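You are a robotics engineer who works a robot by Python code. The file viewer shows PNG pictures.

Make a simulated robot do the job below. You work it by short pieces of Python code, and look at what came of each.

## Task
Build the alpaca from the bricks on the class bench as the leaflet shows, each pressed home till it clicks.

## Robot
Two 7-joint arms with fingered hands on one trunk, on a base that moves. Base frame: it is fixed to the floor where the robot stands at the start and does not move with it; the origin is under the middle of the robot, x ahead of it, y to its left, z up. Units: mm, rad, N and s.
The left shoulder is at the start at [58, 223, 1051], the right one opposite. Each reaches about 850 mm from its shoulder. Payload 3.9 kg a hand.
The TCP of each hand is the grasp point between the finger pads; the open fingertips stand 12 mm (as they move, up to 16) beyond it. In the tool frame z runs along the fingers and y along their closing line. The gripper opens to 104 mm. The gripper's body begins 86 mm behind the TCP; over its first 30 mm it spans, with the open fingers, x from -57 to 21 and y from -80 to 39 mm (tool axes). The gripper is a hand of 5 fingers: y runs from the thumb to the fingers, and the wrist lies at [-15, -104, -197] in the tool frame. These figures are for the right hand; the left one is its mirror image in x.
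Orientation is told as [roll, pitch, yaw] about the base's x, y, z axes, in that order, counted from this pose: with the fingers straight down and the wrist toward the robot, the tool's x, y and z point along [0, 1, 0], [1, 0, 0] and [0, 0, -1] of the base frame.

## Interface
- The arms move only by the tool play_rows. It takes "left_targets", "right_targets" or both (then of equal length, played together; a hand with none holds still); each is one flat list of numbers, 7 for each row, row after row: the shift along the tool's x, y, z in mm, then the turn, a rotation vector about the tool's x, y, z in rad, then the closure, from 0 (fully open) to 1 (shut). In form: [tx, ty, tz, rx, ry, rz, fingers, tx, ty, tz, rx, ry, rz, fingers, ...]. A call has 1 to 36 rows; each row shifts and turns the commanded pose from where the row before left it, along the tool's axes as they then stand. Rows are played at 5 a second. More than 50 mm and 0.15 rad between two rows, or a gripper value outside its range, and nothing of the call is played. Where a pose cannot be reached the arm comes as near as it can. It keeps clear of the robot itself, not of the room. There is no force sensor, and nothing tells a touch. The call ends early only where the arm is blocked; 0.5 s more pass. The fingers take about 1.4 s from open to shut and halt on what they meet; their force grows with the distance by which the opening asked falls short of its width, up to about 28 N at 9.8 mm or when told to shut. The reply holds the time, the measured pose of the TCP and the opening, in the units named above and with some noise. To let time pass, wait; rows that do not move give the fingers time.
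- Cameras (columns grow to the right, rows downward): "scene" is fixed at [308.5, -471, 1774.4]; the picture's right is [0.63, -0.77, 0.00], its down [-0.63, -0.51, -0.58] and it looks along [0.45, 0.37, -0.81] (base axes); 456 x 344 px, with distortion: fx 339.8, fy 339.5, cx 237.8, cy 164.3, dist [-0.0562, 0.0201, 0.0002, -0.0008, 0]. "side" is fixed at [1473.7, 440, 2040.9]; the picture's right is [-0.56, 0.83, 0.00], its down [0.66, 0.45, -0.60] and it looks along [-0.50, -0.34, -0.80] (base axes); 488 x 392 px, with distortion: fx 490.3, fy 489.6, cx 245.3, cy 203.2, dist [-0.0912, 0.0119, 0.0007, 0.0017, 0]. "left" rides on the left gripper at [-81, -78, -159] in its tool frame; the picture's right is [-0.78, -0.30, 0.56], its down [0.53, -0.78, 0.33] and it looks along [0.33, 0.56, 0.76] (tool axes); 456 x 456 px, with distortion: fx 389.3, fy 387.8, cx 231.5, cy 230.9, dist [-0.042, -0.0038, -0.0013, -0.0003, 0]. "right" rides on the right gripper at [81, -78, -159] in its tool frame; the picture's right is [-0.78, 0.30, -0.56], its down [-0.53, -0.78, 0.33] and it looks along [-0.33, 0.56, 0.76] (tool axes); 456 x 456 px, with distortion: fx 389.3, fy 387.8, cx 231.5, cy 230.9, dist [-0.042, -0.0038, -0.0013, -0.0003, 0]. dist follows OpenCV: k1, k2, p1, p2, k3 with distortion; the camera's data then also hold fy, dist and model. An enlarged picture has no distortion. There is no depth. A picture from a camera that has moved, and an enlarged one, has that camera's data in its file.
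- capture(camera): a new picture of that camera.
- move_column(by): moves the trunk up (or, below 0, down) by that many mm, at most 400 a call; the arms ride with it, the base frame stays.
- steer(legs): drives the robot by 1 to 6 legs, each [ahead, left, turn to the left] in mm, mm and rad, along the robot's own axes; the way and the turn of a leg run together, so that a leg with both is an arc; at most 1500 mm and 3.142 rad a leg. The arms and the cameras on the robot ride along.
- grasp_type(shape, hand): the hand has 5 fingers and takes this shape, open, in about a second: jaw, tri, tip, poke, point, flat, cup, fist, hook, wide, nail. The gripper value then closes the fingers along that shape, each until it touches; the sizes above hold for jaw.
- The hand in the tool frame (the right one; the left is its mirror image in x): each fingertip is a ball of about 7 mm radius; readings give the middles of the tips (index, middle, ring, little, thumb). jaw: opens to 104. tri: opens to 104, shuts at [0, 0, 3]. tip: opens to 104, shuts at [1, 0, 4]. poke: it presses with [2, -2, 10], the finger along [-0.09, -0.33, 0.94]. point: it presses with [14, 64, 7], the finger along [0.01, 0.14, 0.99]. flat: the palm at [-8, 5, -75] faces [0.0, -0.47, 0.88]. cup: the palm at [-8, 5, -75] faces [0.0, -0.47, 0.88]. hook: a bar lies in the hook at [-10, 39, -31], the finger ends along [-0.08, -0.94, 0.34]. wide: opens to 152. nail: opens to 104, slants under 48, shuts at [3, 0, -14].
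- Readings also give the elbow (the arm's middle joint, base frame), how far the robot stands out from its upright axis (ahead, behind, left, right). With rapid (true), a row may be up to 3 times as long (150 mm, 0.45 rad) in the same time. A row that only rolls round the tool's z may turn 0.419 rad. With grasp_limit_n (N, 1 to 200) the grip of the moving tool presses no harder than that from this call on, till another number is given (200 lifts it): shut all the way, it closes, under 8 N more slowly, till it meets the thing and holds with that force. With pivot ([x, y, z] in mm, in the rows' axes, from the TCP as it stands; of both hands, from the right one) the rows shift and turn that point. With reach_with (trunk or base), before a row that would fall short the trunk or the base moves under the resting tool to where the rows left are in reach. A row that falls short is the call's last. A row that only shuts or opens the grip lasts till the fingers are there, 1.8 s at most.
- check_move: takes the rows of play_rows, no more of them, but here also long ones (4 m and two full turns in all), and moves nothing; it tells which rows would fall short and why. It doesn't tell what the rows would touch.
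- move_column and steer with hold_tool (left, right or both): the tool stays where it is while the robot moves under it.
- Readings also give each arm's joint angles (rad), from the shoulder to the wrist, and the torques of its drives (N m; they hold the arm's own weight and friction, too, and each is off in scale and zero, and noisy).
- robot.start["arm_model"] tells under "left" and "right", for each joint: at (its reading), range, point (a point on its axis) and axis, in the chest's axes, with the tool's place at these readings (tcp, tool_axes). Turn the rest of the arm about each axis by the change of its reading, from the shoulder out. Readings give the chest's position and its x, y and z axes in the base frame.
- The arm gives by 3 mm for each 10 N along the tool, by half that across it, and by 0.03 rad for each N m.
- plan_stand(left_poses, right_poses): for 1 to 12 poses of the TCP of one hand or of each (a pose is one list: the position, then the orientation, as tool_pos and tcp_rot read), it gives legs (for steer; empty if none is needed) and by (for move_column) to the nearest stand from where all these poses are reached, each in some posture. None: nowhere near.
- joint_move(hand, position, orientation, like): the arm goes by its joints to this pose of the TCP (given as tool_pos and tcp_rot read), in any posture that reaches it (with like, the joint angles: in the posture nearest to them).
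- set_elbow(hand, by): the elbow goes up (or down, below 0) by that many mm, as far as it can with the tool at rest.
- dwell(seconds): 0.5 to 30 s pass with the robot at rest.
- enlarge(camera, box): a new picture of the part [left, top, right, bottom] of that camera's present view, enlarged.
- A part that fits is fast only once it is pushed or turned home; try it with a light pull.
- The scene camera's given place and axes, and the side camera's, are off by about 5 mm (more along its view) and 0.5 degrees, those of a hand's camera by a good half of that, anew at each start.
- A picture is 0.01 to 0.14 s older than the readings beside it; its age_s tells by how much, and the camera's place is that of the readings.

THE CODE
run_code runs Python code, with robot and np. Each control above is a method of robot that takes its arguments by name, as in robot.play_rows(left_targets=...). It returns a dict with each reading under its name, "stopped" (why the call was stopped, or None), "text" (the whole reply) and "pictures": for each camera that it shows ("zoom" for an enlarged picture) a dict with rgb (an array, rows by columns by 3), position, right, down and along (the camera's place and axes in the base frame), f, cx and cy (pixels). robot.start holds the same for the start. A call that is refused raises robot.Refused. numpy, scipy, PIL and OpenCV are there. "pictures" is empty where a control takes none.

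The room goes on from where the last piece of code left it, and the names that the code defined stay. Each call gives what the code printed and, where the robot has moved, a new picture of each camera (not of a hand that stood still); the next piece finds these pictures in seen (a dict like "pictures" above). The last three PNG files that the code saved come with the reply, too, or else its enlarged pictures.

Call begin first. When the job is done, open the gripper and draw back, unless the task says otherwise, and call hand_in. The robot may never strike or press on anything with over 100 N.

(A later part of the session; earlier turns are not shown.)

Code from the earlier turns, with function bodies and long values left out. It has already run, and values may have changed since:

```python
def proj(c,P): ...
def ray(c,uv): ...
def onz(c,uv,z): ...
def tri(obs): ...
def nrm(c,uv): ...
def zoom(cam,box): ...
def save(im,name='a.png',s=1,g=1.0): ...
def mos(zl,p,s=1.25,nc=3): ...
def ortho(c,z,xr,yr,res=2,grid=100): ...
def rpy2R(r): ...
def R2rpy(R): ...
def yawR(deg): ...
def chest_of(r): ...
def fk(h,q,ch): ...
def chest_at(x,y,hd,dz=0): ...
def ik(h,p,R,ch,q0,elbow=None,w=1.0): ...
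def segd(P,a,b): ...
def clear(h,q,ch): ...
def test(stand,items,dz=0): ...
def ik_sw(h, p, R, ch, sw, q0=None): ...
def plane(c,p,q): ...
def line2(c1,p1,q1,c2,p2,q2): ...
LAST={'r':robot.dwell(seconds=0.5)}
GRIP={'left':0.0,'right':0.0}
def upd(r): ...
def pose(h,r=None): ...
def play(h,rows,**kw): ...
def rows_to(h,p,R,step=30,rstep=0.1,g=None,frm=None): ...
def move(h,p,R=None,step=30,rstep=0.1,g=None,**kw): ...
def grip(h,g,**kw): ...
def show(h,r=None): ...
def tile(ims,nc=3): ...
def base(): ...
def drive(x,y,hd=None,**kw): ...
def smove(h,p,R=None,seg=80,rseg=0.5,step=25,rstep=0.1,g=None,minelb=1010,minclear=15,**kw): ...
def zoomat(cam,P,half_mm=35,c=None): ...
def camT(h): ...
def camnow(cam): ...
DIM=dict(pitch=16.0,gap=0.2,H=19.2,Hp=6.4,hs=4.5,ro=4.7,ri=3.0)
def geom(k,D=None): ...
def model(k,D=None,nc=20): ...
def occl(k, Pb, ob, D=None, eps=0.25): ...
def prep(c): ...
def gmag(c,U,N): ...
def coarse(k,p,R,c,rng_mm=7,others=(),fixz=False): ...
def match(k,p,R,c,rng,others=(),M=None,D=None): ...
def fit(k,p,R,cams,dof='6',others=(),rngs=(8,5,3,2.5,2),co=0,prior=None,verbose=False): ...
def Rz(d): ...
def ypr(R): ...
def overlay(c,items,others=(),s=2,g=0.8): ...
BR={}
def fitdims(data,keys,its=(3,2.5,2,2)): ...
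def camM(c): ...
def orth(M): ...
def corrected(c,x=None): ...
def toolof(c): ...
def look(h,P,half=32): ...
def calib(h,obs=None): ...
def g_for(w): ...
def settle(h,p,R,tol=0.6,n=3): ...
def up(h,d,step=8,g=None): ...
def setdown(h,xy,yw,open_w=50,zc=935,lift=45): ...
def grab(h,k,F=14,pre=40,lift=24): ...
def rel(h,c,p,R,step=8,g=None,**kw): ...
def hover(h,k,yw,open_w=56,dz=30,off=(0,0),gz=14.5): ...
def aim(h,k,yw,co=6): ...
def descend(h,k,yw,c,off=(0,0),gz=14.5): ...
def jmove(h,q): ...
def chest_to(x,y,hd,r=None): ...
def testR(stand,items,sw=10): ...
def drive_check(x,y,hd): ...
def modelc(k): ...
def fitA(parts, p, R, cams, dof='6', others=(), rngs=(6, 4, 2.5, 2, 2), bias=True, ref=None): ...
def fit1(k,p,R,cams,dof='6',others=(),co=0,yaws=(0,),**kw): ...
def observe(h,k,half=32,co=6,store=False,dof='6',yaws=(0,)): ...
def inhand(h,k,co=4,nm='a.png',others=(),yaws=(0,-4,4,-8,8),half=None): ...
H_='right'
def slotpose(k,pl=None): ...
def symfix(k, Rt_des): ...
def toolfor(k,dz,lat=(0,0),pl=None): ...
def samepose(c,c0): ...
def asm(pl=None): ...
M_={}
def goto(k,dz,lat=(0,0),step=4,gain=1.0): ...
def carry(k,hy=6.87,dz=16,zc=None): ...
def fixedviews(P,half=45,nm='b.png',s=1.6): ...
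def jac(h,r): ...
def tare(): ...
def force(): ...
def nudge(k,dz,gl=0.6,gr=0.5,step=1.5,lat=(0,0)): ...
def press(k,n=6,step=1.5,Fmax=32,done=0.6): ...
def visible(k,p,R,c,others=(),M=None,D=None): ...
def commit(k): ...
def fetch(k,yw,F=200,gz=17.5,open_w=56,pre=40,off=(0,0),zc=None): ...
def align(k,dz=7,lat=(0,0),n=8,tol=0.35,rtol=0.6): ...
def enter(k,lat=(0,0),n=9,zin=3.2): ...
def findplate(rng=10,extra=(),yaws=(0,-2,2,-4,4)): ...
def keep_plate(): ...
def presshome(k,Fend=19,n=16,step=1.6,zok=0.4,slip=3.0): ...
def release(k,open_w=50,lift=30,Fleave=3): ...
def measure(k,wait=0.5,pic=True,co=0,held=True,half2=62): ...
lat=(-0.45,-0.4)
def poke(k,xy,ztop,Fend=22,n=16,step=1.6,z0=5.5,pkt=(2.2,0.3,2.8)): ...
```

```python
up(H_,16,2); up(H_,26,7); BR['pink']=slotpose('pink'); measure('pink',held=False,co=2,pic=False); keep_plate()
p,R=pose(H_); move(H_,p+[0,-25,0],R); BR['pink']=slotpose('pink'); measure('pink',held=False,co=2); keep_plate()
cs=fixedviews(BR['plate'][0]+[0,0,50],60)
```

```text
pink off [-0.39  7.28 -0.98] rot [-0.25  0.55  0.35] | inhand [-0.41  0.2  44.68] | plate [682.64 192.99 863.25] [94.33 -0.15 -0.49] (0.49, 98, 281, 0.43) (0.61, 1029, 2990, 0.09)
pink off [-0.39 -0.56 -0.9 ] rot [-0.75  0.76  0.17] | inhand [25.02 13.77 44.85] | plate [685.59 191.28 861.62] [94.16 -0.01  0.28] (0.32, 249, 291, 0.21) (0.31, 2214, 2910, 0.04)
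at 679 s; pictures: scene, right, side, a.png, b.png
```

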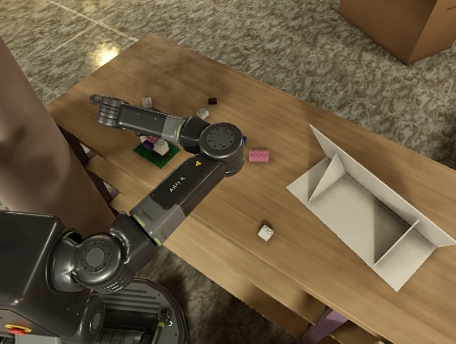

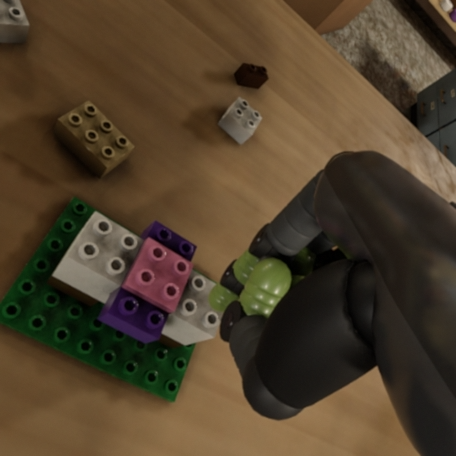

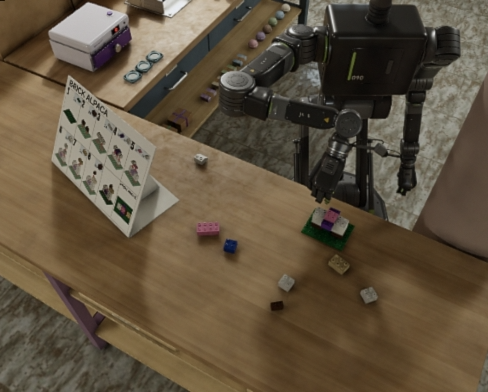

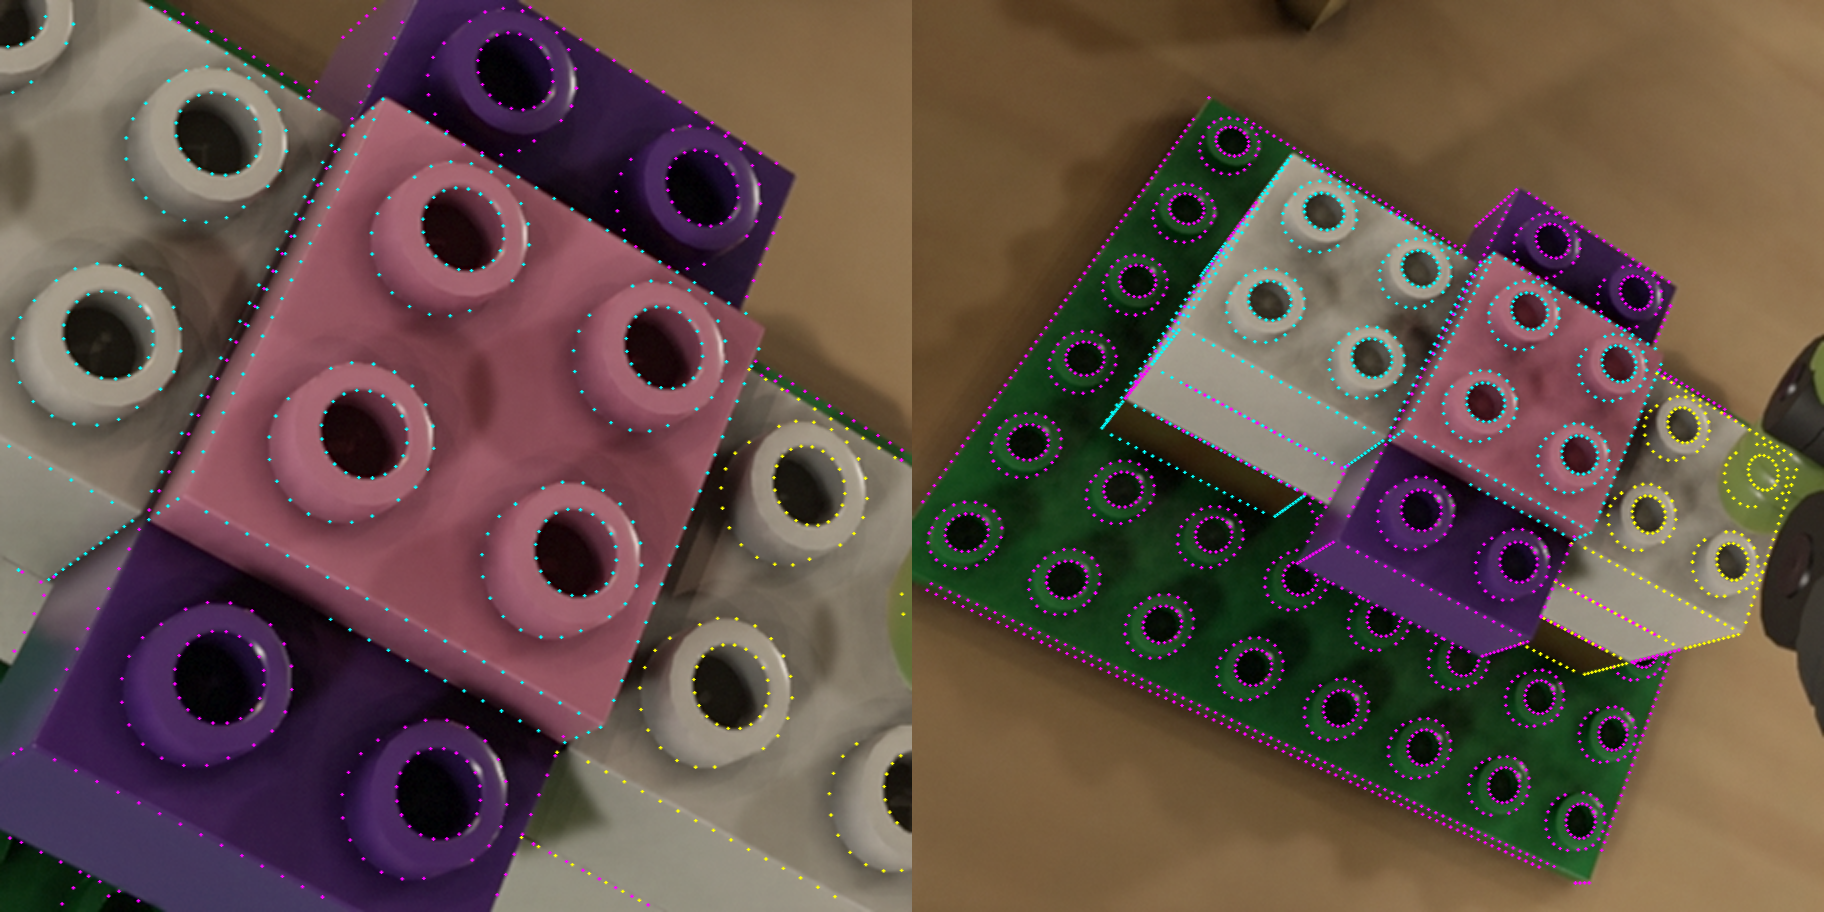

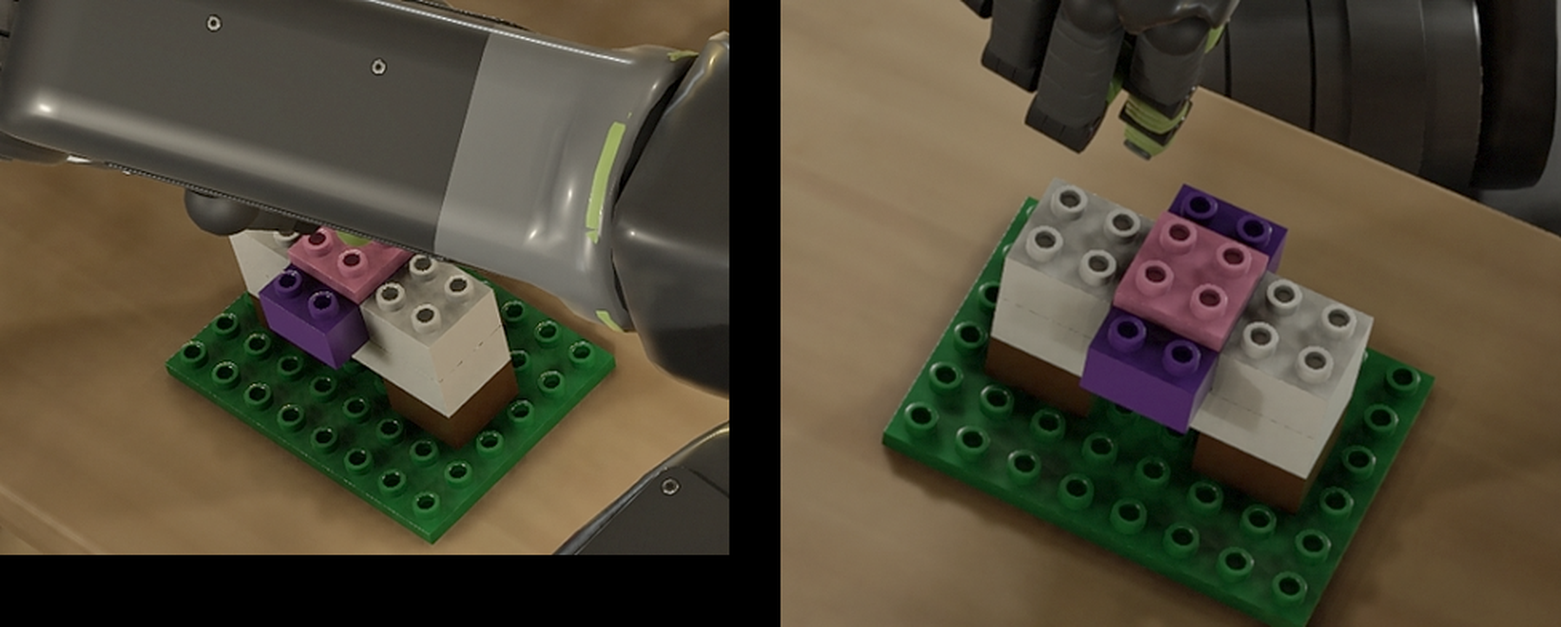

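```python
commit('pink')
up(H_,10,10); r=upd(robot.grasp_type(shape='tri',hand=H_)); GRIP[H_]=0.0
smove(H_,[720,-20,975],yawR(45),g=g_for(56)); smove(H_,[680,-265,950],yawR(88)); show(H_)
yw,c=hover(H_,'slope',91,gz=14.5,dz=36)
DIM['Hs']=4.0
dd=[['slope',*BR['slope'],c]]; fitdims(dd,['Hs'],its=(8,5,3,2)); print(dd[0][1],ypr(dd[0][2]))
save(overlay(c,[dd[0][:3]]),'a.png')
```

```text
right pos [676.2, -264.3, 952.2] rot [-0.06 -0.17 87.78] open 56.6 elbow [404.5, -456.1, 1115.7] q [ 1.83  2.02 -1.66  1.78  2.1  -1.42 -1.17] clear [121, 473] t 689.3
  slope [ 677.01 -274.2   859.18] [0.06 0.   0.  ] (0.16, 182, 246, 0.23)
{'pitch': 16.0, 'gap': 0.42, 'H': 19.2, 'Hp': 6.4, 'hs': 4.43, 'ro': 4.7, 'ri': 2.87, 'Hs': 6.885} 0.26775987971820725
{'pitch': 16.0, 'gap': 0.42, 'H': 19.2, 'Hp': 6.4, 'hs': 4.43, 'ro': 4.7, 'ri': 2.87, 'Hs': 6.857} 0.2548738676381871
{'pitch': 16.0, 'gap': 0.42, 'H': 19.2, 'Hp': 6.4, 'hs': 4.43, 'ro': 4.7, 'ri': 2.87, 'Hs': 6.874} 0.2530856589991817
{'pitch': 16.0, 'gap': 0.42, 'H': 19.2, 'Hp': 6.4, 'hs': 4.43, 'ro': 4.7, 'ri': 2.87, 'Hs': 6.898} 0.23437667616519925
[ 676.44 -274.75  860.67] [ 0.03 -0.36  0.36]
at 691 s; pictures: scene, right, side, a.png
```

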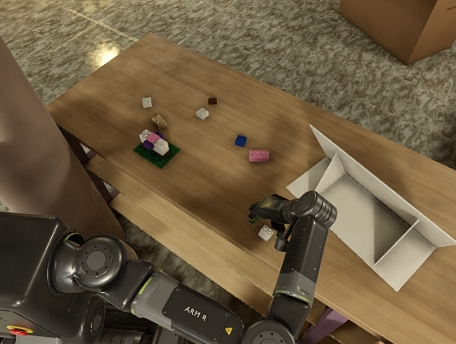

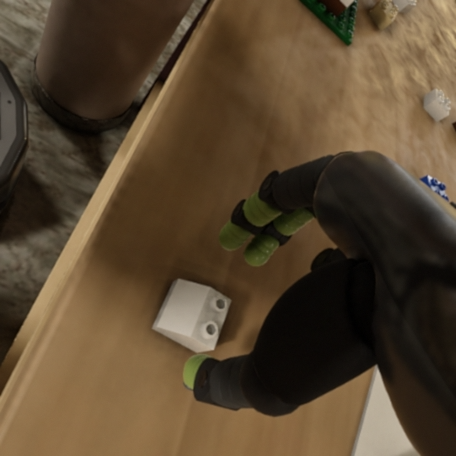

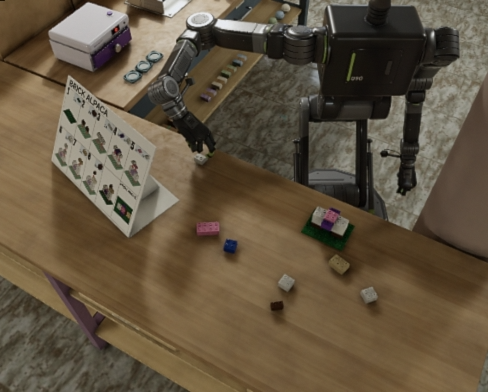

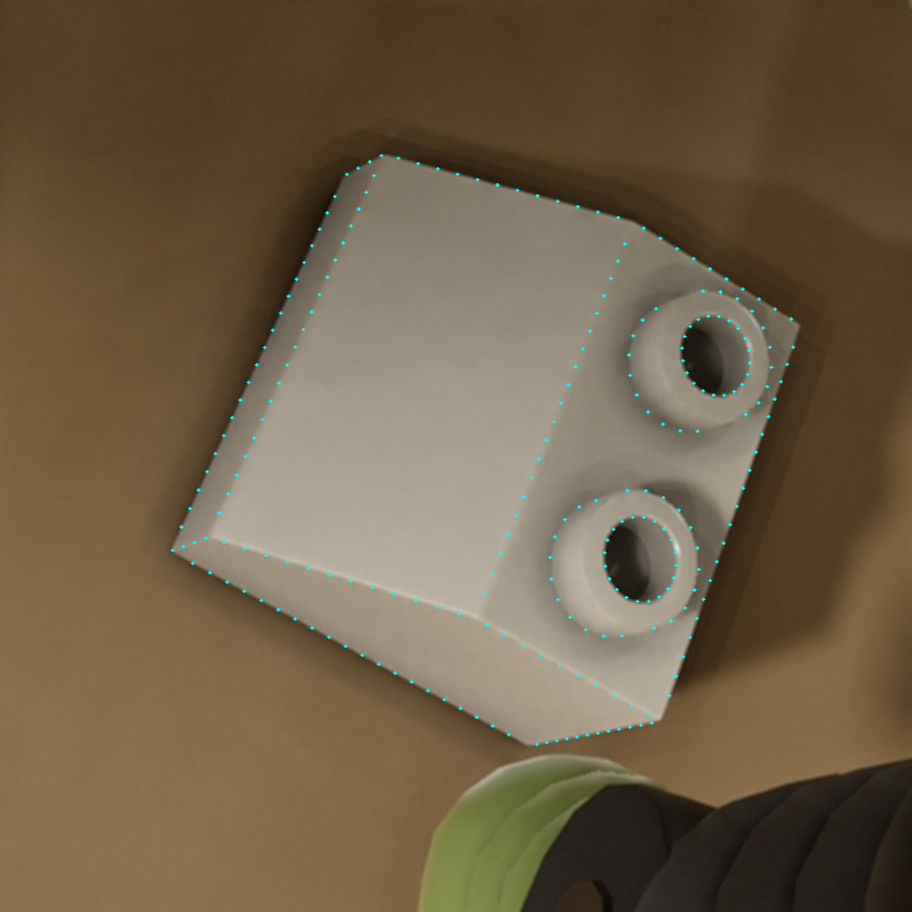

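```python
yw,c=aim(H_,'slope',91); descend(H_,'slope',yw,c,off=(2.8,0),gz=14.5); grab(H_,'slope',F=200)
up(H_,60,15); smove(H_,[690,-60,975],yawR(50)); inhand(H_,'slope',nm=None)
carry('slope',hy=4,dz=20); measure('slope',co=3)
print(align('slope',12,(0.2,-0.4),tol=0.6,rtol=0.9,n=5)); measure('slope')
```

```text
slope [ 677.01 -274.2   859.16] [0.04 0.   0.  ] (0.17, 214, 246, 0.22)
  slope [ 677.77 -273.69  860.76] [0.17 0.   0.  ] (0.18, 208, 245, 0.18)
 rest [-0.73  1.2  -4.27]
right pos [679.8, -272.9, 874.0] rot [-0.17 -0.11 90.07] open 56.6 elbow [408.5, -456.2, 1119.3] q [ 1.81  2.   -1.89  1.71  2.12 -1.25 -1.39] clear [99, 473] t 694.5
opening 28.6 [[8.9, 20.9, 4.6], [-9.8, 20.3, 2.5], [-24.6, -6.9, -58.3], [-35.6, -8.0, -64.2], [-0.1, -19.9, 2.4]]
 held slope tool [ 2.32  1.38 13.88] world [ 678.25 -270.01  884.04] [-0.17 -0.05 -0.5 ] (0.25, 182, 245, 0.18)
 held slope tool [ 2.19  0.92 14.07] world [688.69 -58.78 960.86] [-37.57   0.1   -0.68] (0.27, 179, 246, 0.16)
right pos [683.1, 218.6, 962.5] rot [-0.17 -0.46  1.83] open 23.6 elbow [649.9, -93.0, 1155.1] q [ 1.68  0.53 -1.58  1.8   0.97 -1.74  1.79] clear [222, 125] t 709.3
slope off [-2.53  0.38 21.51] rot [-0.64  0.29 -2.26] | inhand [ 2.93  0.88 13.85] | plate [685.82 192.99 861.2 ] [94.03 -0.05  0.27] (0.23, 175, 245, 0.21) (0.31, 1658, 2591, 0.06)
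slope off [-0.15  0.26 11.4 ] rot [ 0.06  0.41 -0.39] | inhand [ 2.86  0.87 13.83] | plate [684.77 193.03 861.79] [94.01 -0.14  0.24] (0.19, 167, 245, 0.22) (0.29, 1536, 2613, 0.06)
slope off [ 0.16 -0.01 12.33] rot [-0.01  0.35  0.11] | inhand [ 2.87  0.86 13.82] | plate [685.66 191.35 861.97] [94.08 -0.07  0.18] (0.21, 171, 245, 0.23) (0.29, 1529, 2616, 0.06)
True
slope off [ 0.15  0.01 12.39] rot [-0.03  0.35  0.12] | inhand [ 2.89  0.85 13.79] | plate [685.64 191.24 861.85] [94.07 -0.06  0.2 ] (0.19, 172, 245, 0.22) (0.29, 1546, 2622, 0.06)
at 713 s; pictures: scene, right, side, a.png
```

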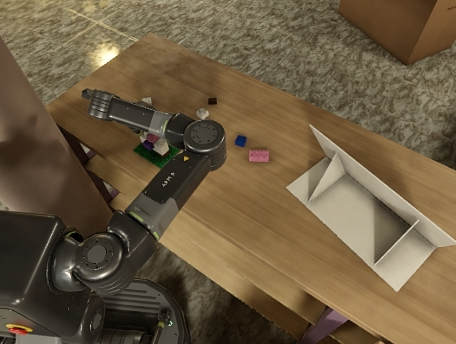

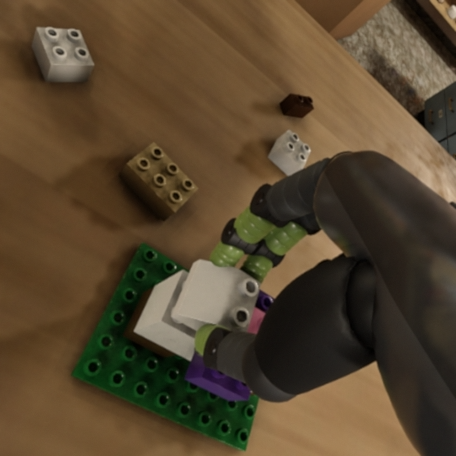

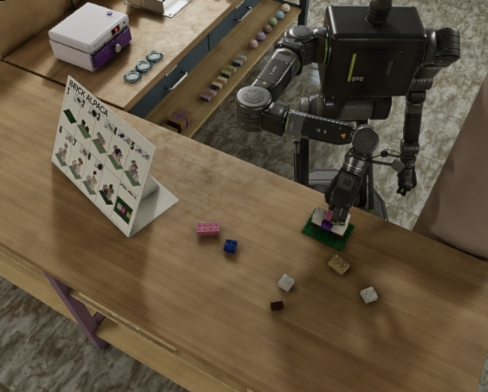

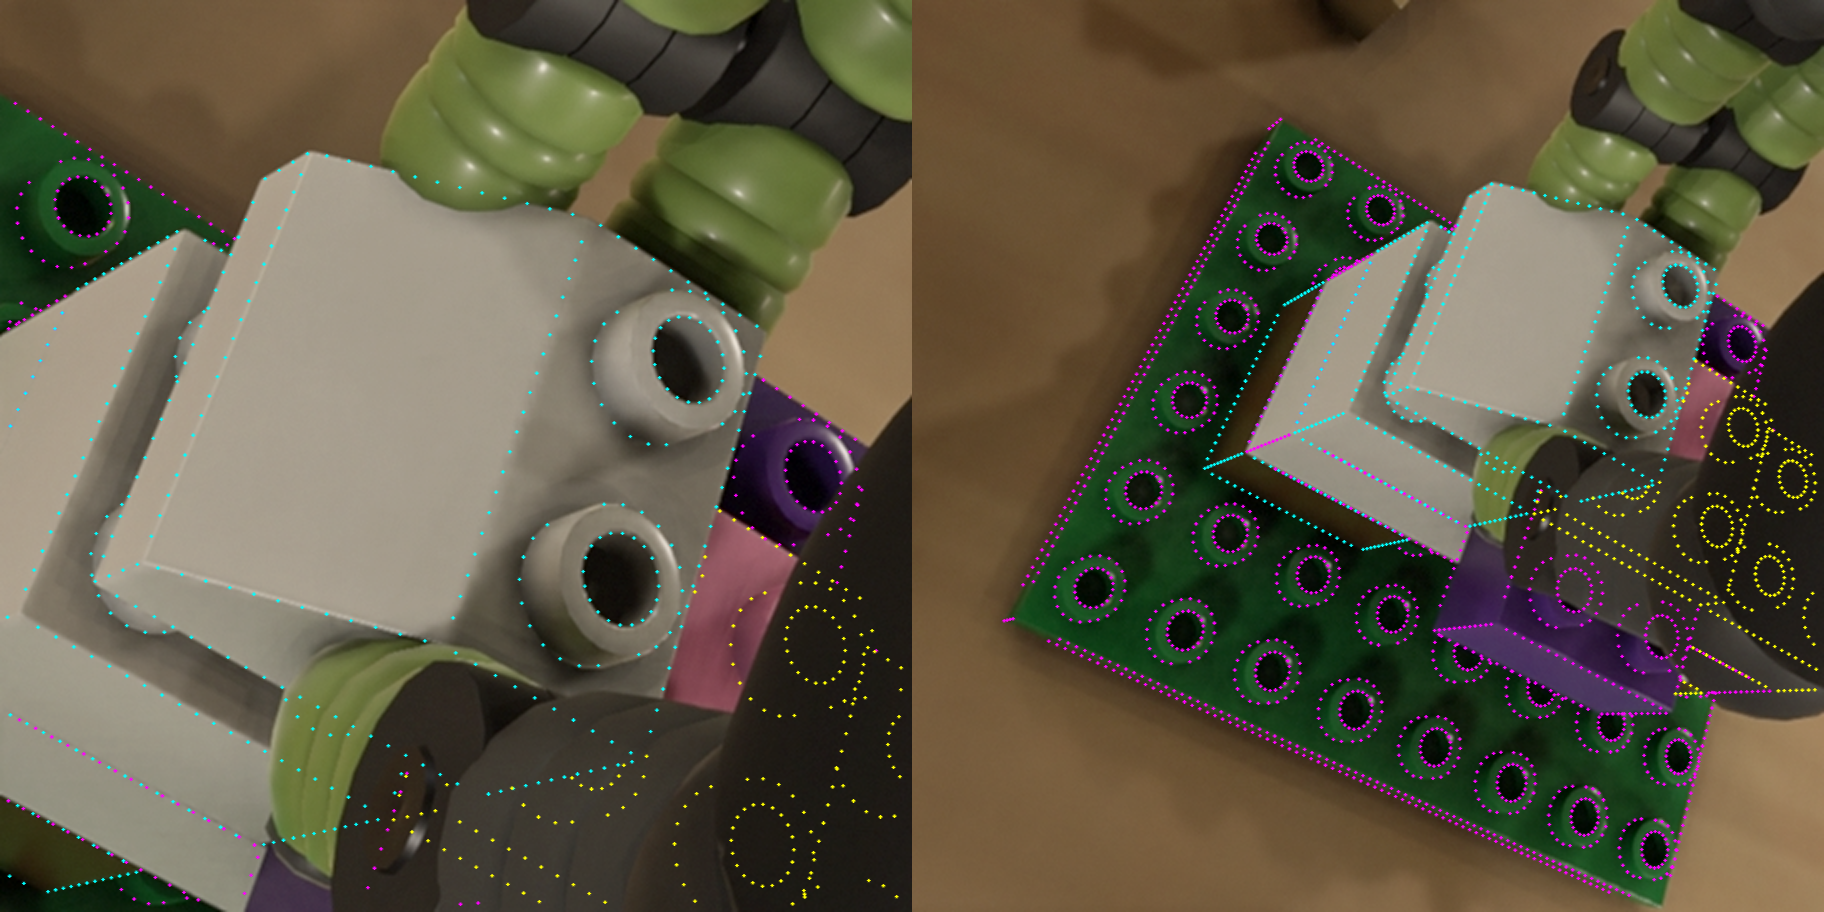

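```python
def lower_past(k,lat,zto=5.3,n=9):
    tare()
    for i in range(n):
        d=M_['d']; F=force()
        nudge(k,0 if F[2]<-2.5 else -min(2.0,max(d[2]-zto+0.3,0.6)),0.6,0.5,lat=lat); keep_plate(); d,rv=measure(k,pic=False); print('   F',force())
        if d[2]<zto+0.3: return True
    return False
ok=lower_past('slope',(0.35,-0.35)) and enter('slope',(-0.25,-0.35),zin=3.2); print(ok)
if ok:
    ok,F=presshome('slope'); print(ok,F)
    if ok: release('slope')
```

```text
slope off [ 0.17 -1.27  9.72] rot [ 0.29 -0.26  1.25] | inhand [ 2.38  0.9  13.99] | plate [685.07 191.27 861.82] [93.99  0.08  0.3 ] (0.24, 161, 246, 0.22) (0.29, 1503, 2609, 0.07)
   F [-0.29 -0.19  0.4 ]
slope off [0.04 0.66 8.02] rot [ 0.36 -0.3   0.73] | inhand [ 2.35  0.94 14.07] | plate [684.72 192.04 863.04] [94.05 -0.    0.23] (0.22, 167, 246, 0.21) (0.27, 1487, 2615, 0.06)
   F [-0.39 -0.07  0.49]
slope off [ 0.21 -0.72  6.71] rot [0.02 0.2  0.19] | inhand [ 2.4   0.88 13.95] | plate [685.45 192.35 861.79] [94.04  0.    0.21] (0.21, 176, 246, 0.21) (0.27, 1495, 2593, 0.06)
   F [-0.28 -0.2   0.38]
slope off [ 1.34 -1.18  4.53] rot [-0.04 -0.04  0.58] | inhand [ 2.86  1.01 14.42] | plate [685.28 192.05 863.18] [94.02  0.09  0.27] (0.27, 161, 246, 0.19) (0.3, 1492, 2629, 0.06)
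   F [-0.15 -0.08  0.13]
slope off [ 0.32 -0.91  3.61] rot [-0.22  0.15  0.01] | inhand [ 3.02  0.84 14.04] | plate [685.16 193.56 861.44] [94.05 -0.15  0.22] (0.21, 172, 246, 0.19) (0.27, 1514, 2610, 0.06)
   F [-0.08 -0.22  0.35]
slope off [ 0.92 -0.04  2.66] rot [-0.64  0.36 -3.4 ] | inhand [ 4.05  0.76 13.96] | plate [684.74 192.94 860.83] [94.12 -0.06  0.33] (0.21, 161, 246, 0.22) (0.3, 1541, 2674, 0.06)
   F [ 0.05 -0.29 -0.22]
True
slope off [ 0.38 -0.18  2.64] rot [-0.74  0.76 -3.6 ] | inhand [ 3.45  0.93 13.69] | plate [684.67 192.99 860.84] [94.12 -0.07  0.3 ] (0.2, 167, 246, 0.22) (0.28, 1528, 2658, 0.06)
   tot 1.6 F [-0.85 -1.19 -3.33] open 23.6
slope off [0.37 0.04 2.71] rot [-0.61  0.73 -2.19] | inhand [ 2.82  0.63 13.34] | plate [683.97 193.21 860.9 ] [94.01 -0.    0.32] (0.2, 170, 246, 0.22) (0.29, 1540, 2651, 0.06)
   tot 3.2 F [ 1.28 -0.33 -7.46] open 23.9
slope off [ 0.3  -0.02  2.62] rot [-0.58  0.6  -2.08] | inhand [ 2.77  0.73 13.36] | plate [683.95 193.1  860.88] [93.99  0.04  0.33] (0.22, 167, 246, 0.23) (0.29, 1535, 2652, 0.06)
   tot 4.8 F [ 0.41 -0.95 -8.89] open 24.0
slope off [ 0.35 -0.12  2.57] rot [-0.56  0.74 -1.45] | inhand [ 2.34  0.6  13.03] | plate [683.94 193.17 860.96] [94.01 -0.01  0.31] (0.24, 173, 245, 0.22) (0.28, 1528, 2649, 0.06)
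   tot 6.4 F [  0.93   1.26 -12.57] open 24.0
slope off [ 0.43 -0.09  2.7 ] rot [-0.48  0.75 -1.35] | inhand [ 2.42  0.57 12.78] | plate [685.76 192.36 862.24] [94.02 -0.06  0.2 ] (0.22, 174, 245, 0.22) (0.28, 1530, 2646, 0.06)
   tot 8.0 F [  0.8    0.28 -13.94] open 24.0
slope off [ 0.3  -0.26  2.44] rot [-0.42  0.63 -1.07] | inhand [ 2.34  0.77 12.99] | plate [685.83 192.52 862.17] [94.03 -0.05  0.2 ] (0.27, 165, 245, 0.21) (0.29, 1542, 2657, 0.06)
   tot 9.6 F [  1.01   0.52 -15.76] open 24.1
slope off [ 0.46 -0.16  2.75] rot [-0.46  0.74 -1.04] | inhand [ 2.5   0.56 12.35] | plate [684.82 192.18 863.04] [94.1  -0.02  0.25] (0.25, 169, 245, 0.21) (0.28, 1523, 2630, 0.06)
   tot 11.2 F [  1.71   1.3  -19.08] open 24.3
False 19.08498105893383
at 728 s; pictures: scene, right, side, a.png
```

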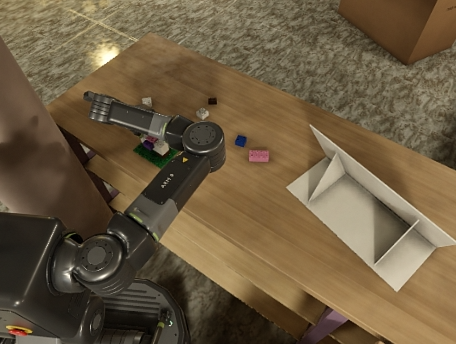

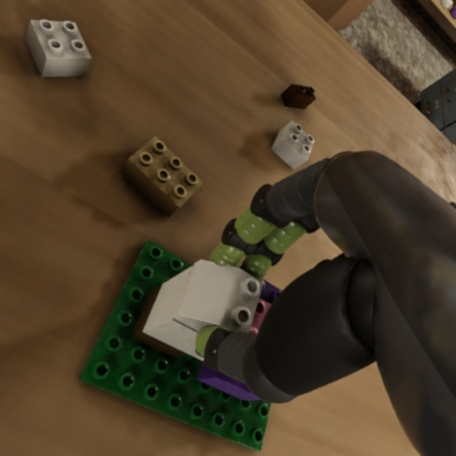

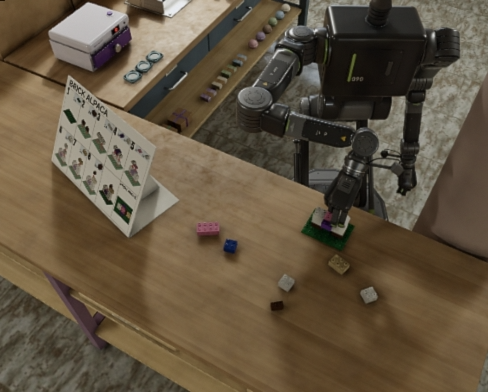

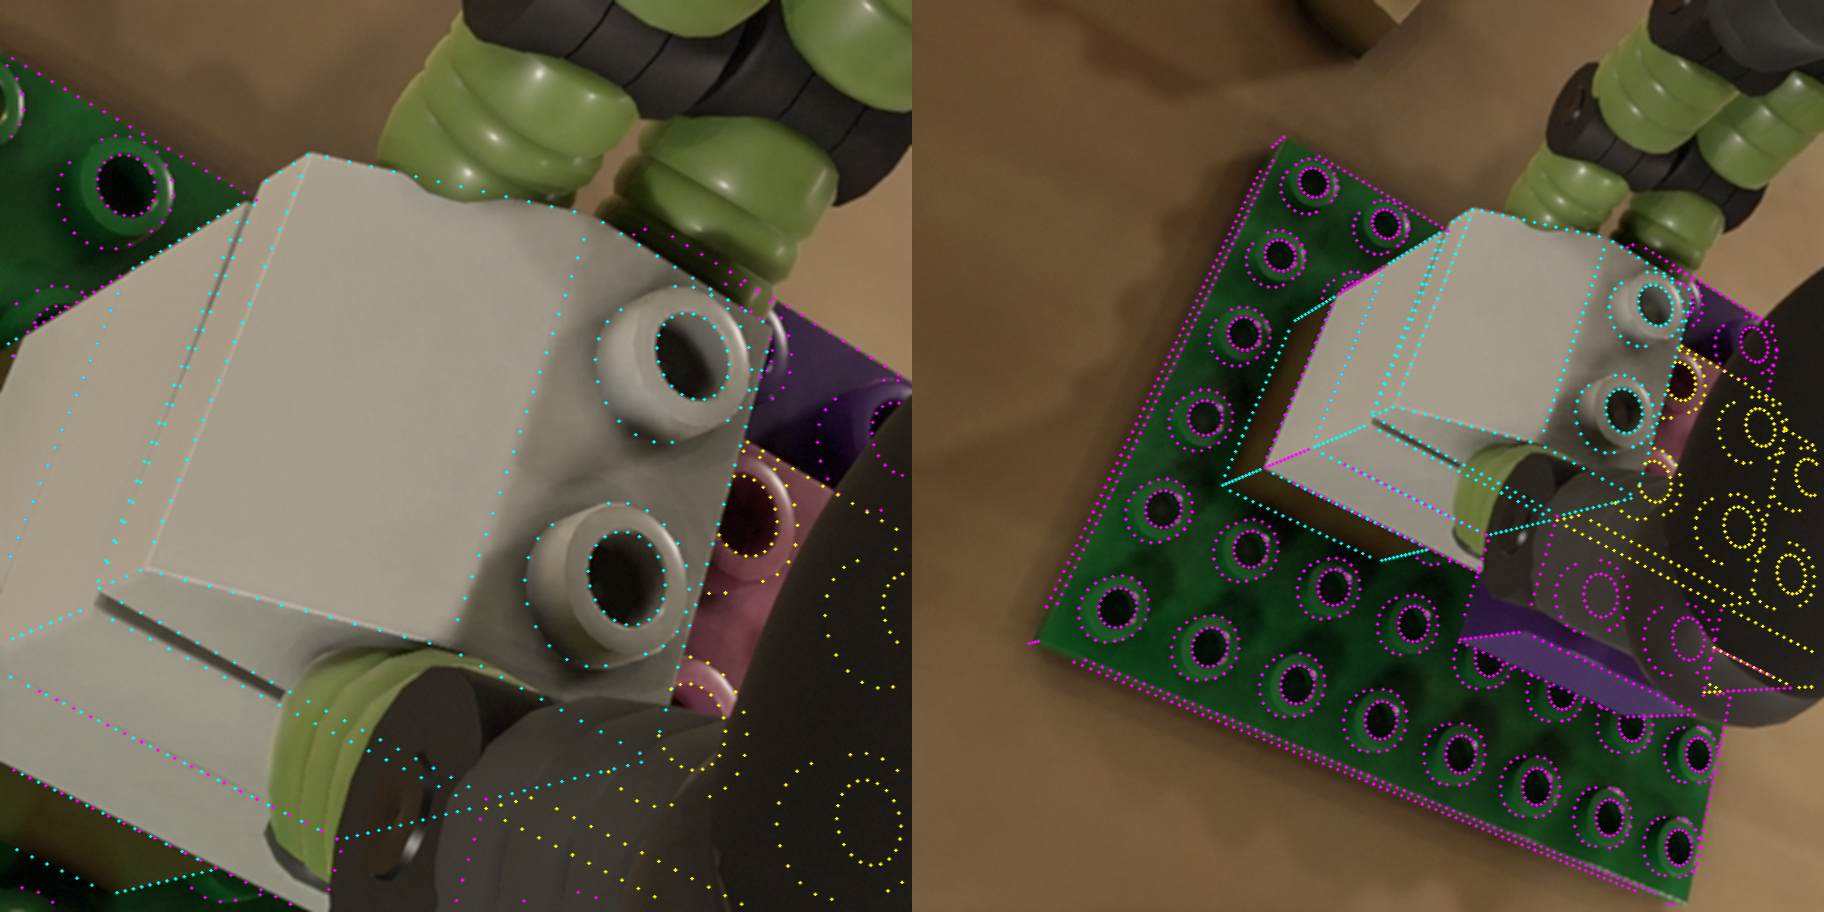

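```python
def unload(k,dz=3.6,n=10):
    for i in range(n):
        F=force()[2]; d=M_['d']
        if d[2]>dz-0.4 and F>-1.2: return
        nudge(k,float(np.clip(-F/2.5,1.0,4)),0,0); keep_plate(); measure(k,pic=False); print('   F',force())
def enter2(k,lat,n=14,tol=0.45,ytol=0.9,zt=3.05):
    # land only when well aligned; lift and retry otherwise
    for i in range(n):
        d=M_['d']; rv=M_['rv']; e=np.hypot(d[0]-lat[0],d[1]-lat[1]); good=e<tol and abs(rv[2])<ytol and abs(rv[:2]).max()<1.3; F=force()[2]
        if good and (d[2]<zt or F<-2): return True
        dz=-(min(d[2]-2.3,1.6)) if good else (0.9 if F<-1.5 else float(np.clip(3.3-d[2],-1.6,0.5)))
        nudge(k,dz,0.3 if good else 0.65,0.3 if good else 0.6,lat=lat); keep_plate(); measure(k,pic=False); print('   F',force())
    return False
unload('slope')
ok=enter2('slope',(-0.4,-0.4)); print(ok)
if ok:
    ok,F=presshome('slope'); print(ok,F)
```

```text
slope off [ 0.23 -0.32  2.37] rot [-0.33  0.65 -0.87] | inhand [ 2.42  0.82 13.07] | plate [685.18 192.98 862.1 ] [94.05 -0.07  0.34] (0.26, 172, 245, 0.21) (0.28, 1540, 2647, 0.06)
   F [  0.78   0.   -12.21]
slope off [ 0.35 -0.27  2.54] rot [-0.37  0.72 -0.72] | inhand [ 2.55  0.68 13.15] | plate [685.32 192.61 861.64] [94.05 -0.03  0.21] (0.27, 173, 245, 0.21) (0.29, 1524, 2627, 0.06)
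   F [ 1.69  0.07 -7.44]
slope off [ 0.11 -0.73  2.4 ] rot [-0.34  0.63 -0.68] | inhand [ 2.62  0.87 13.6 ] | plate [684.71 192.88 862.01] [94.09 -0.09  0.3 ] (0.24, 164, 245, 0.22) (0.28, 1541, 2655, 0.06)
   F [ 0.79 -0.86 -2.52]
slope off [-0.81 -0.73  2.56] rot [-0.48  0.88 -0.41] | inhand [ 2.73  0.72 13.42] | plate [685.01 192.21 862.43] [93.86  0.06  0.29] (0.18, 170, 246, 0.22) (0.3, 1512, 2609, 0.06)
   F [ 0.27 -0.24 -0.02]
slope off [-0.6  -0.86  3.48] rot [-0.5   1.11 -0.49] | inhand [ 2.69  0.74 13.44] | plate [684.66 191.95 862.18] [93.87 -0.11  0.19] (0.17, 172, 245, 0.21) (0.28, 1513, 2607, 0.06)
   F [-0.1  -0.04  0.22]
slope off [-1.16 -0.47  3.41] rot [-0.22  0.32  0.13] | inhand [ 2.7   0.78 13.5 ] | plate [685.83 192.61 862.27] [93.86 -0.02  0.26] (0.19, 171, 245, 0.23) (0.29, 1510, 2612, 0.06)
   F [ 0.4  -0.42 -0.24]
slope off [-1.06 -0.54  3.27] rot [-0.17  0.4   0.11] | inhand [ 2.66  0.78 13.52] | plate [685.84 192.57 862.21] [93.84 -0.01  0.24] (0.19, 174, 244, 0.22) (0.28, 1516, 2602, 0.06)
   F [-0.05  0.01 -0.05]
slope off [ 0.08 -1.2   3.19] rot [-0.02 -0.01 -0.34] | inhand [ 2.67  0.77 13.47] | plate [684.29 192.04 861.56] [93.8   0.    0.25] (0.21, 176, 245, 0.22) (0.28, 1517, 2625, 0.06)
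   F [-0.22 -0.11  0.3 ]
slope off [-0.23  0.71  2.87] rot [-0.03  0.08  0.13] | inhand [ 2.61  0.82 13.56] | plate [684.94 191.83 862.81] [93.8  -0.08  0.25] (0.19, 162, 245, 0.25) (0.29, 1546, 2668, 0.06)
   F [ 0.02 -0.14 -0.21]
slope off [-0.06  0.58  3.69] rot [-0.13 -0.09  0.18] | inhand [ 2.59  0.9  13.65] | plate [684.88 193.14 860.94] [93.88 -0.03  0.29] (0.2, 175, 246, 0.23) (0.26, 1545, 2653, 0.06)
   F [-0.07  0.    0.27]
slope off [ 0.87 -0.1   3.69] rot [-0.01  0.04  0.09] | inhand [ 2.69  0.73 13.4 ] | plate [683.78 192.26 861.77] [93.76  0.02  0.28] (0.25, 166, 245, 0.24) (0.27, 1536, 2651, 0.06)
   F [-0.05 -0.1   0.03]
slope off [-0.7  -0.27  3.39] rot [-0.01 -0.07 -0.37] | inhand [ 2.68  0.76 13.48] | plate [685.38 191.34 862.41] [93.73 -0.    0.28] (0.18, 171, 245, 0.22) (0.29, 1531, 2628, 0.06)
   F [-0.11 -0.07  0.13]
slope off [-0.95 -0.99  1.99] rot [ 0.13 -0.14  0.04] | inhand [ 2.4   0.95 13.81] | plate [684.51 192.06 862.  ] [93.83 -0.01  0.29] (0.21, 169, 246, 0.22) (0.27, 1536, 2639, 0.06)
   F [-0.72  0.21 -0.82]
slope off [-0.92 -0.91  2.09] rot [ 0.14 -0.38 -0.29] | inhand [ 2.2   0.85 13.79] | plate [684.02 191.81 862.04] [93.45  0.05  0.3 ] (0.19, 173, 245, 0.22) (0.28, 1529, 2631, 0.06)
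   F [-0.52 -0.31 -1.01]
slope off [-0.69 -0.97  2.6 ] rot [ 0.01 -0.52  0.08] | inhand [ 2.49  0.82 13.87] | plate [682.78 193.67 862.6 ] [91.94 -0.09  0.28] (0.19, 174, 246, 0.23) (0.28, 1497, 2671, 0.06)
   F [-0.24 -0.14  0.76]
slope off [-0.92 -1.04  3.02] rot [0.09 0.27 0.9 ] | inhand [ 2.47  0.69 13.64] | plate [681.73 193.8  861.76] [91.92 -0.03  0.39] (0.17, 171, 244, 0.22) (0.28, 1505, 2640, 0.06)
   F [-0.23  0.08  0.36]
slope off [-0.39  0.3   3.75] rot [0.07 0.25 0.38] | inhand [ 2.42  0.71 13.72] | plate [681.72 193.06 861.63] [92.04 -0.06  0.28] (0.17, 173, 245, 0.22) (0.28, 1536, 2628, 0.06)
   F [-0.19 -0.    0.22]
slope off [-0.86  0.1   3.37] rot [0.05 0.21 1.56] | inhand [ 1.76  0.75 13.89] | plate [682.81 192.46 862.33] [91.87 -0.01  0.19] (0.21, 175, 246, 0.2) (0.28, 1518, 2640, 0.06)
   F [-0.16 -0.13  0.33]
slope off [-0.59 -1.23  2.53] rot [-0.11  0.12  1.32] | inhand [ 1.58  0.61 13.82] | plate [682.4  192.28 862.49] [91.99 -0.08  0.27] (0.2, 184, 246, 0.2) (0.3, 1517, 2634, 0.06)
   F [-0.26  0.07  0.01]
False
at 747 s; pictures: scene, side, 1629_zoom.png, 1632_zoom.png, 1633_zoom.png
```

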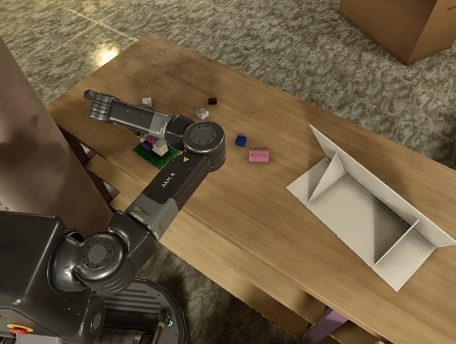

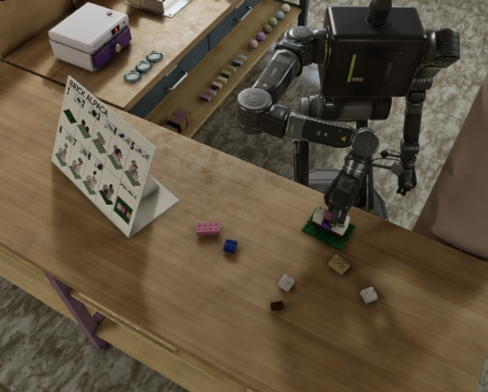

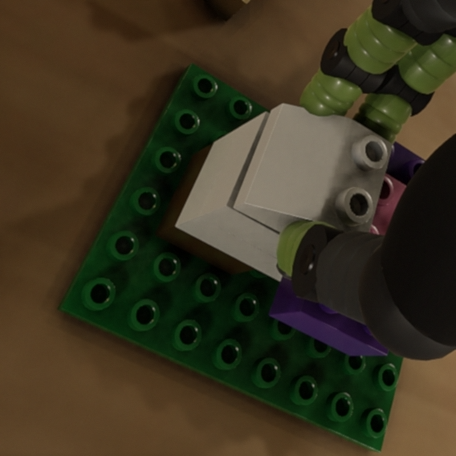

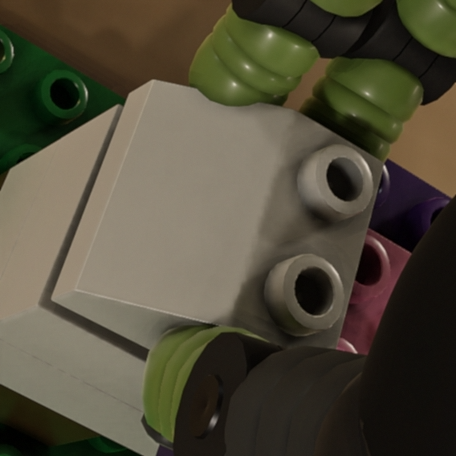

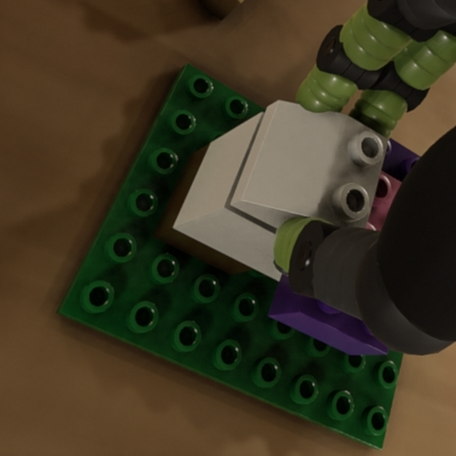

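```python
def enter2(k,lat,n=14,tol=0.5,ytol=1.0,zr=2.8):
    for i in range(n):
        d=M_['d']; rv=M_['rv']; e=np.hypot(d[0]-lat[0],d[1]-lat[1]); good=e<tol and abs(rv[2])<ytol and abs(rv[:2]).max()<1.4; F=force()[2]
        if good and (d[2]<zr+0.3 or F<-2): return True
        dz=-(min(d[2]-zr+0.6,1.6)) if good else (0.9 if F<-1.5 else float(np.clip(zr+0.4-d[2],-1.6,0.5)))
        nudge(k,dz,0.3 if good else 0.6,0.3 if good else 0.6,lat=lat); keep_plate(); measure(k,pic=False); print('   F',force())
    return False
ok=enter2('slope',(-0.9,-0.95),zr=2.1); print(ok)
if ok:
    ok,F=presshome('slope',zok=-0.3); print(ok,F)
```

```text
slope off [-0.86 -0.93  2.49] rot [-0.19 -0.02 -0.19] | inhand [ 1.88  0.57 13.68] | plate [682.12 191.96 862.23] [92.03  0.04  0.23] (0.21, 181, 246, 0.24) (0.27, 1490, 2628, 0.07)
   F [-0.22 -0.11 -0.  ]
slope off [-0.9  -0.91  2.  ] rot [-0.2  -0.6   0.17] | inhand [ 2.03  0.59 13.69] | plate [682.43 191.86 862.2 ] [91.73  0.04  0.27] (0.21, 176, 246, 0.22) (0.27, 1495, 2634, 0.06)
   F [ 0.09 -1.07 -1.34]
True
slope off [-0.87 -0.87  1.96] rot [-0.54  0.33  0.17] | inhand [ 2.2   0.54 13.45] | plate [682.07 191.4  862.52] [91.62  0.08  0.38] (0.17, 175, 246, 0.2) (0.29, 1515, 2646, 0.06)
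   tot 1.6 F [ 0.08  0.09 -2.35] open 23.8
slope off [-0.84 -0.89  1.81] rot [-0.62  0.37  0.17] | inhand [ 2.17  0.57 13.33] | plate [682.08 191.49 862.5 ] [91.62  0.07  0.36] (0.17, 173, 246, 0.21) (0.27, 1516, 2656, 0.06)
   tot 3.2 F [-0.15  0.23 -3.77] open 23.9
slope off [-0.92 -0.95  1.39] rot [-0.58 -0.12  0.18] | inhand [ 2.16  0.51 13.23] | plate [682.52 192.08 861.58] [91.57  0.09  0.26] (0.2, 179, 246, 0.22) (0.29, 1505, 2650, 0.06)
   tot 4.8 F [ 1.41  0.07 -7.25] open 23.9
slope off [-0.83 -0.8  -1.03] rot [-0.72  0.41  0.17] | inhand [ 2.11  0.47 13.04] | plate [681.32 192.55 861.85] [91.59  0.02  0.36] (0.25, 153, 230, 0.23) (0.28, 1537, 2696, 0.06)
   tot 6.4 F [ 0.4  0.7 -7. ] open 23.9
slope off [-0.83 -0.86 -1.12] rot [-0.83  0.5   0.22] | inhand [ 2.09  0.49 12.99] | plate [681.39 192.65 861.82] [91.59  0.04  0.34] (0.24, 146, 246, 0.23) (0.29, 1546, 2687, 0.06)
   tot 8.0 F [ 0.46  0.89 -7.8 ] open 23.9
slope off [-0.8  -0.84 -1.34] rot [-0.33  0.2   0.2 ] | inhand [ 2.34  0.42 12.78] | plate [681.82 193.22 860.57] [91.59 -0.02  0.24] (0.2, 140, 220, 0.22) (0.27, 1528, 2692, 0.06)
   tot 9.6 F [ -0.01   3.   -11.04] open 23.8
slope off [-0.87 -0.88 -1.47] rot [-0.2   0.22  0.17] | inhand [ 2.16  0.41 12.67] | plate [681.86 193.3  860.5 ] [91.6  -0.    0.25] (0.22, 150, 206, 0.21) (0.29, 1540, 2686, 0.06)
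   tot 11.2 F [  0.56   3.86 -14.87] open 23.9
slope off [-0.83 -0.86 -1.41] rot [-0.26  0.2   0.19] | inhand [ 2.2   0.26 12.45] | plate [683.22 193.11 862.07] [91.63  0.04  0.27] (0.22, 146, 206, 0.24) (0.28, 1522, 2682, 0.06)
   tot 12.8 F [  1.16   3.32 -16.04] open 24.1
slope off [-0.8  -0.84 -1.31] rot [-0.38  0.22  0.24] | inhand [ 2.29  0.25 12.38] | plate [683.12 193.07 862.05] [91.63  0.03  0.29] (0.2, 142, 217, 0.22) (0.28, 1514, 2687, 0.06)
   tot 14.4 F [  1.26   3.55 -16.21] open 24.1
slope off [-0.89 -0.94 -1.59] rot [-0.24  0.16  0.23] | inhand [ 2.05  0.35 12.38] | plate [683.19 193.15 862.1 ] [91.62  0.02  0.3 ] (0.19, 149, 206, 0.2) (0.27, 1509, 2679, 0.06)
   tot 16.0 F [  2.2    3.59 -19.51] open 23.7
True 19.50555650248102
at 760 s; pictures: scene, right, side, a.png
```

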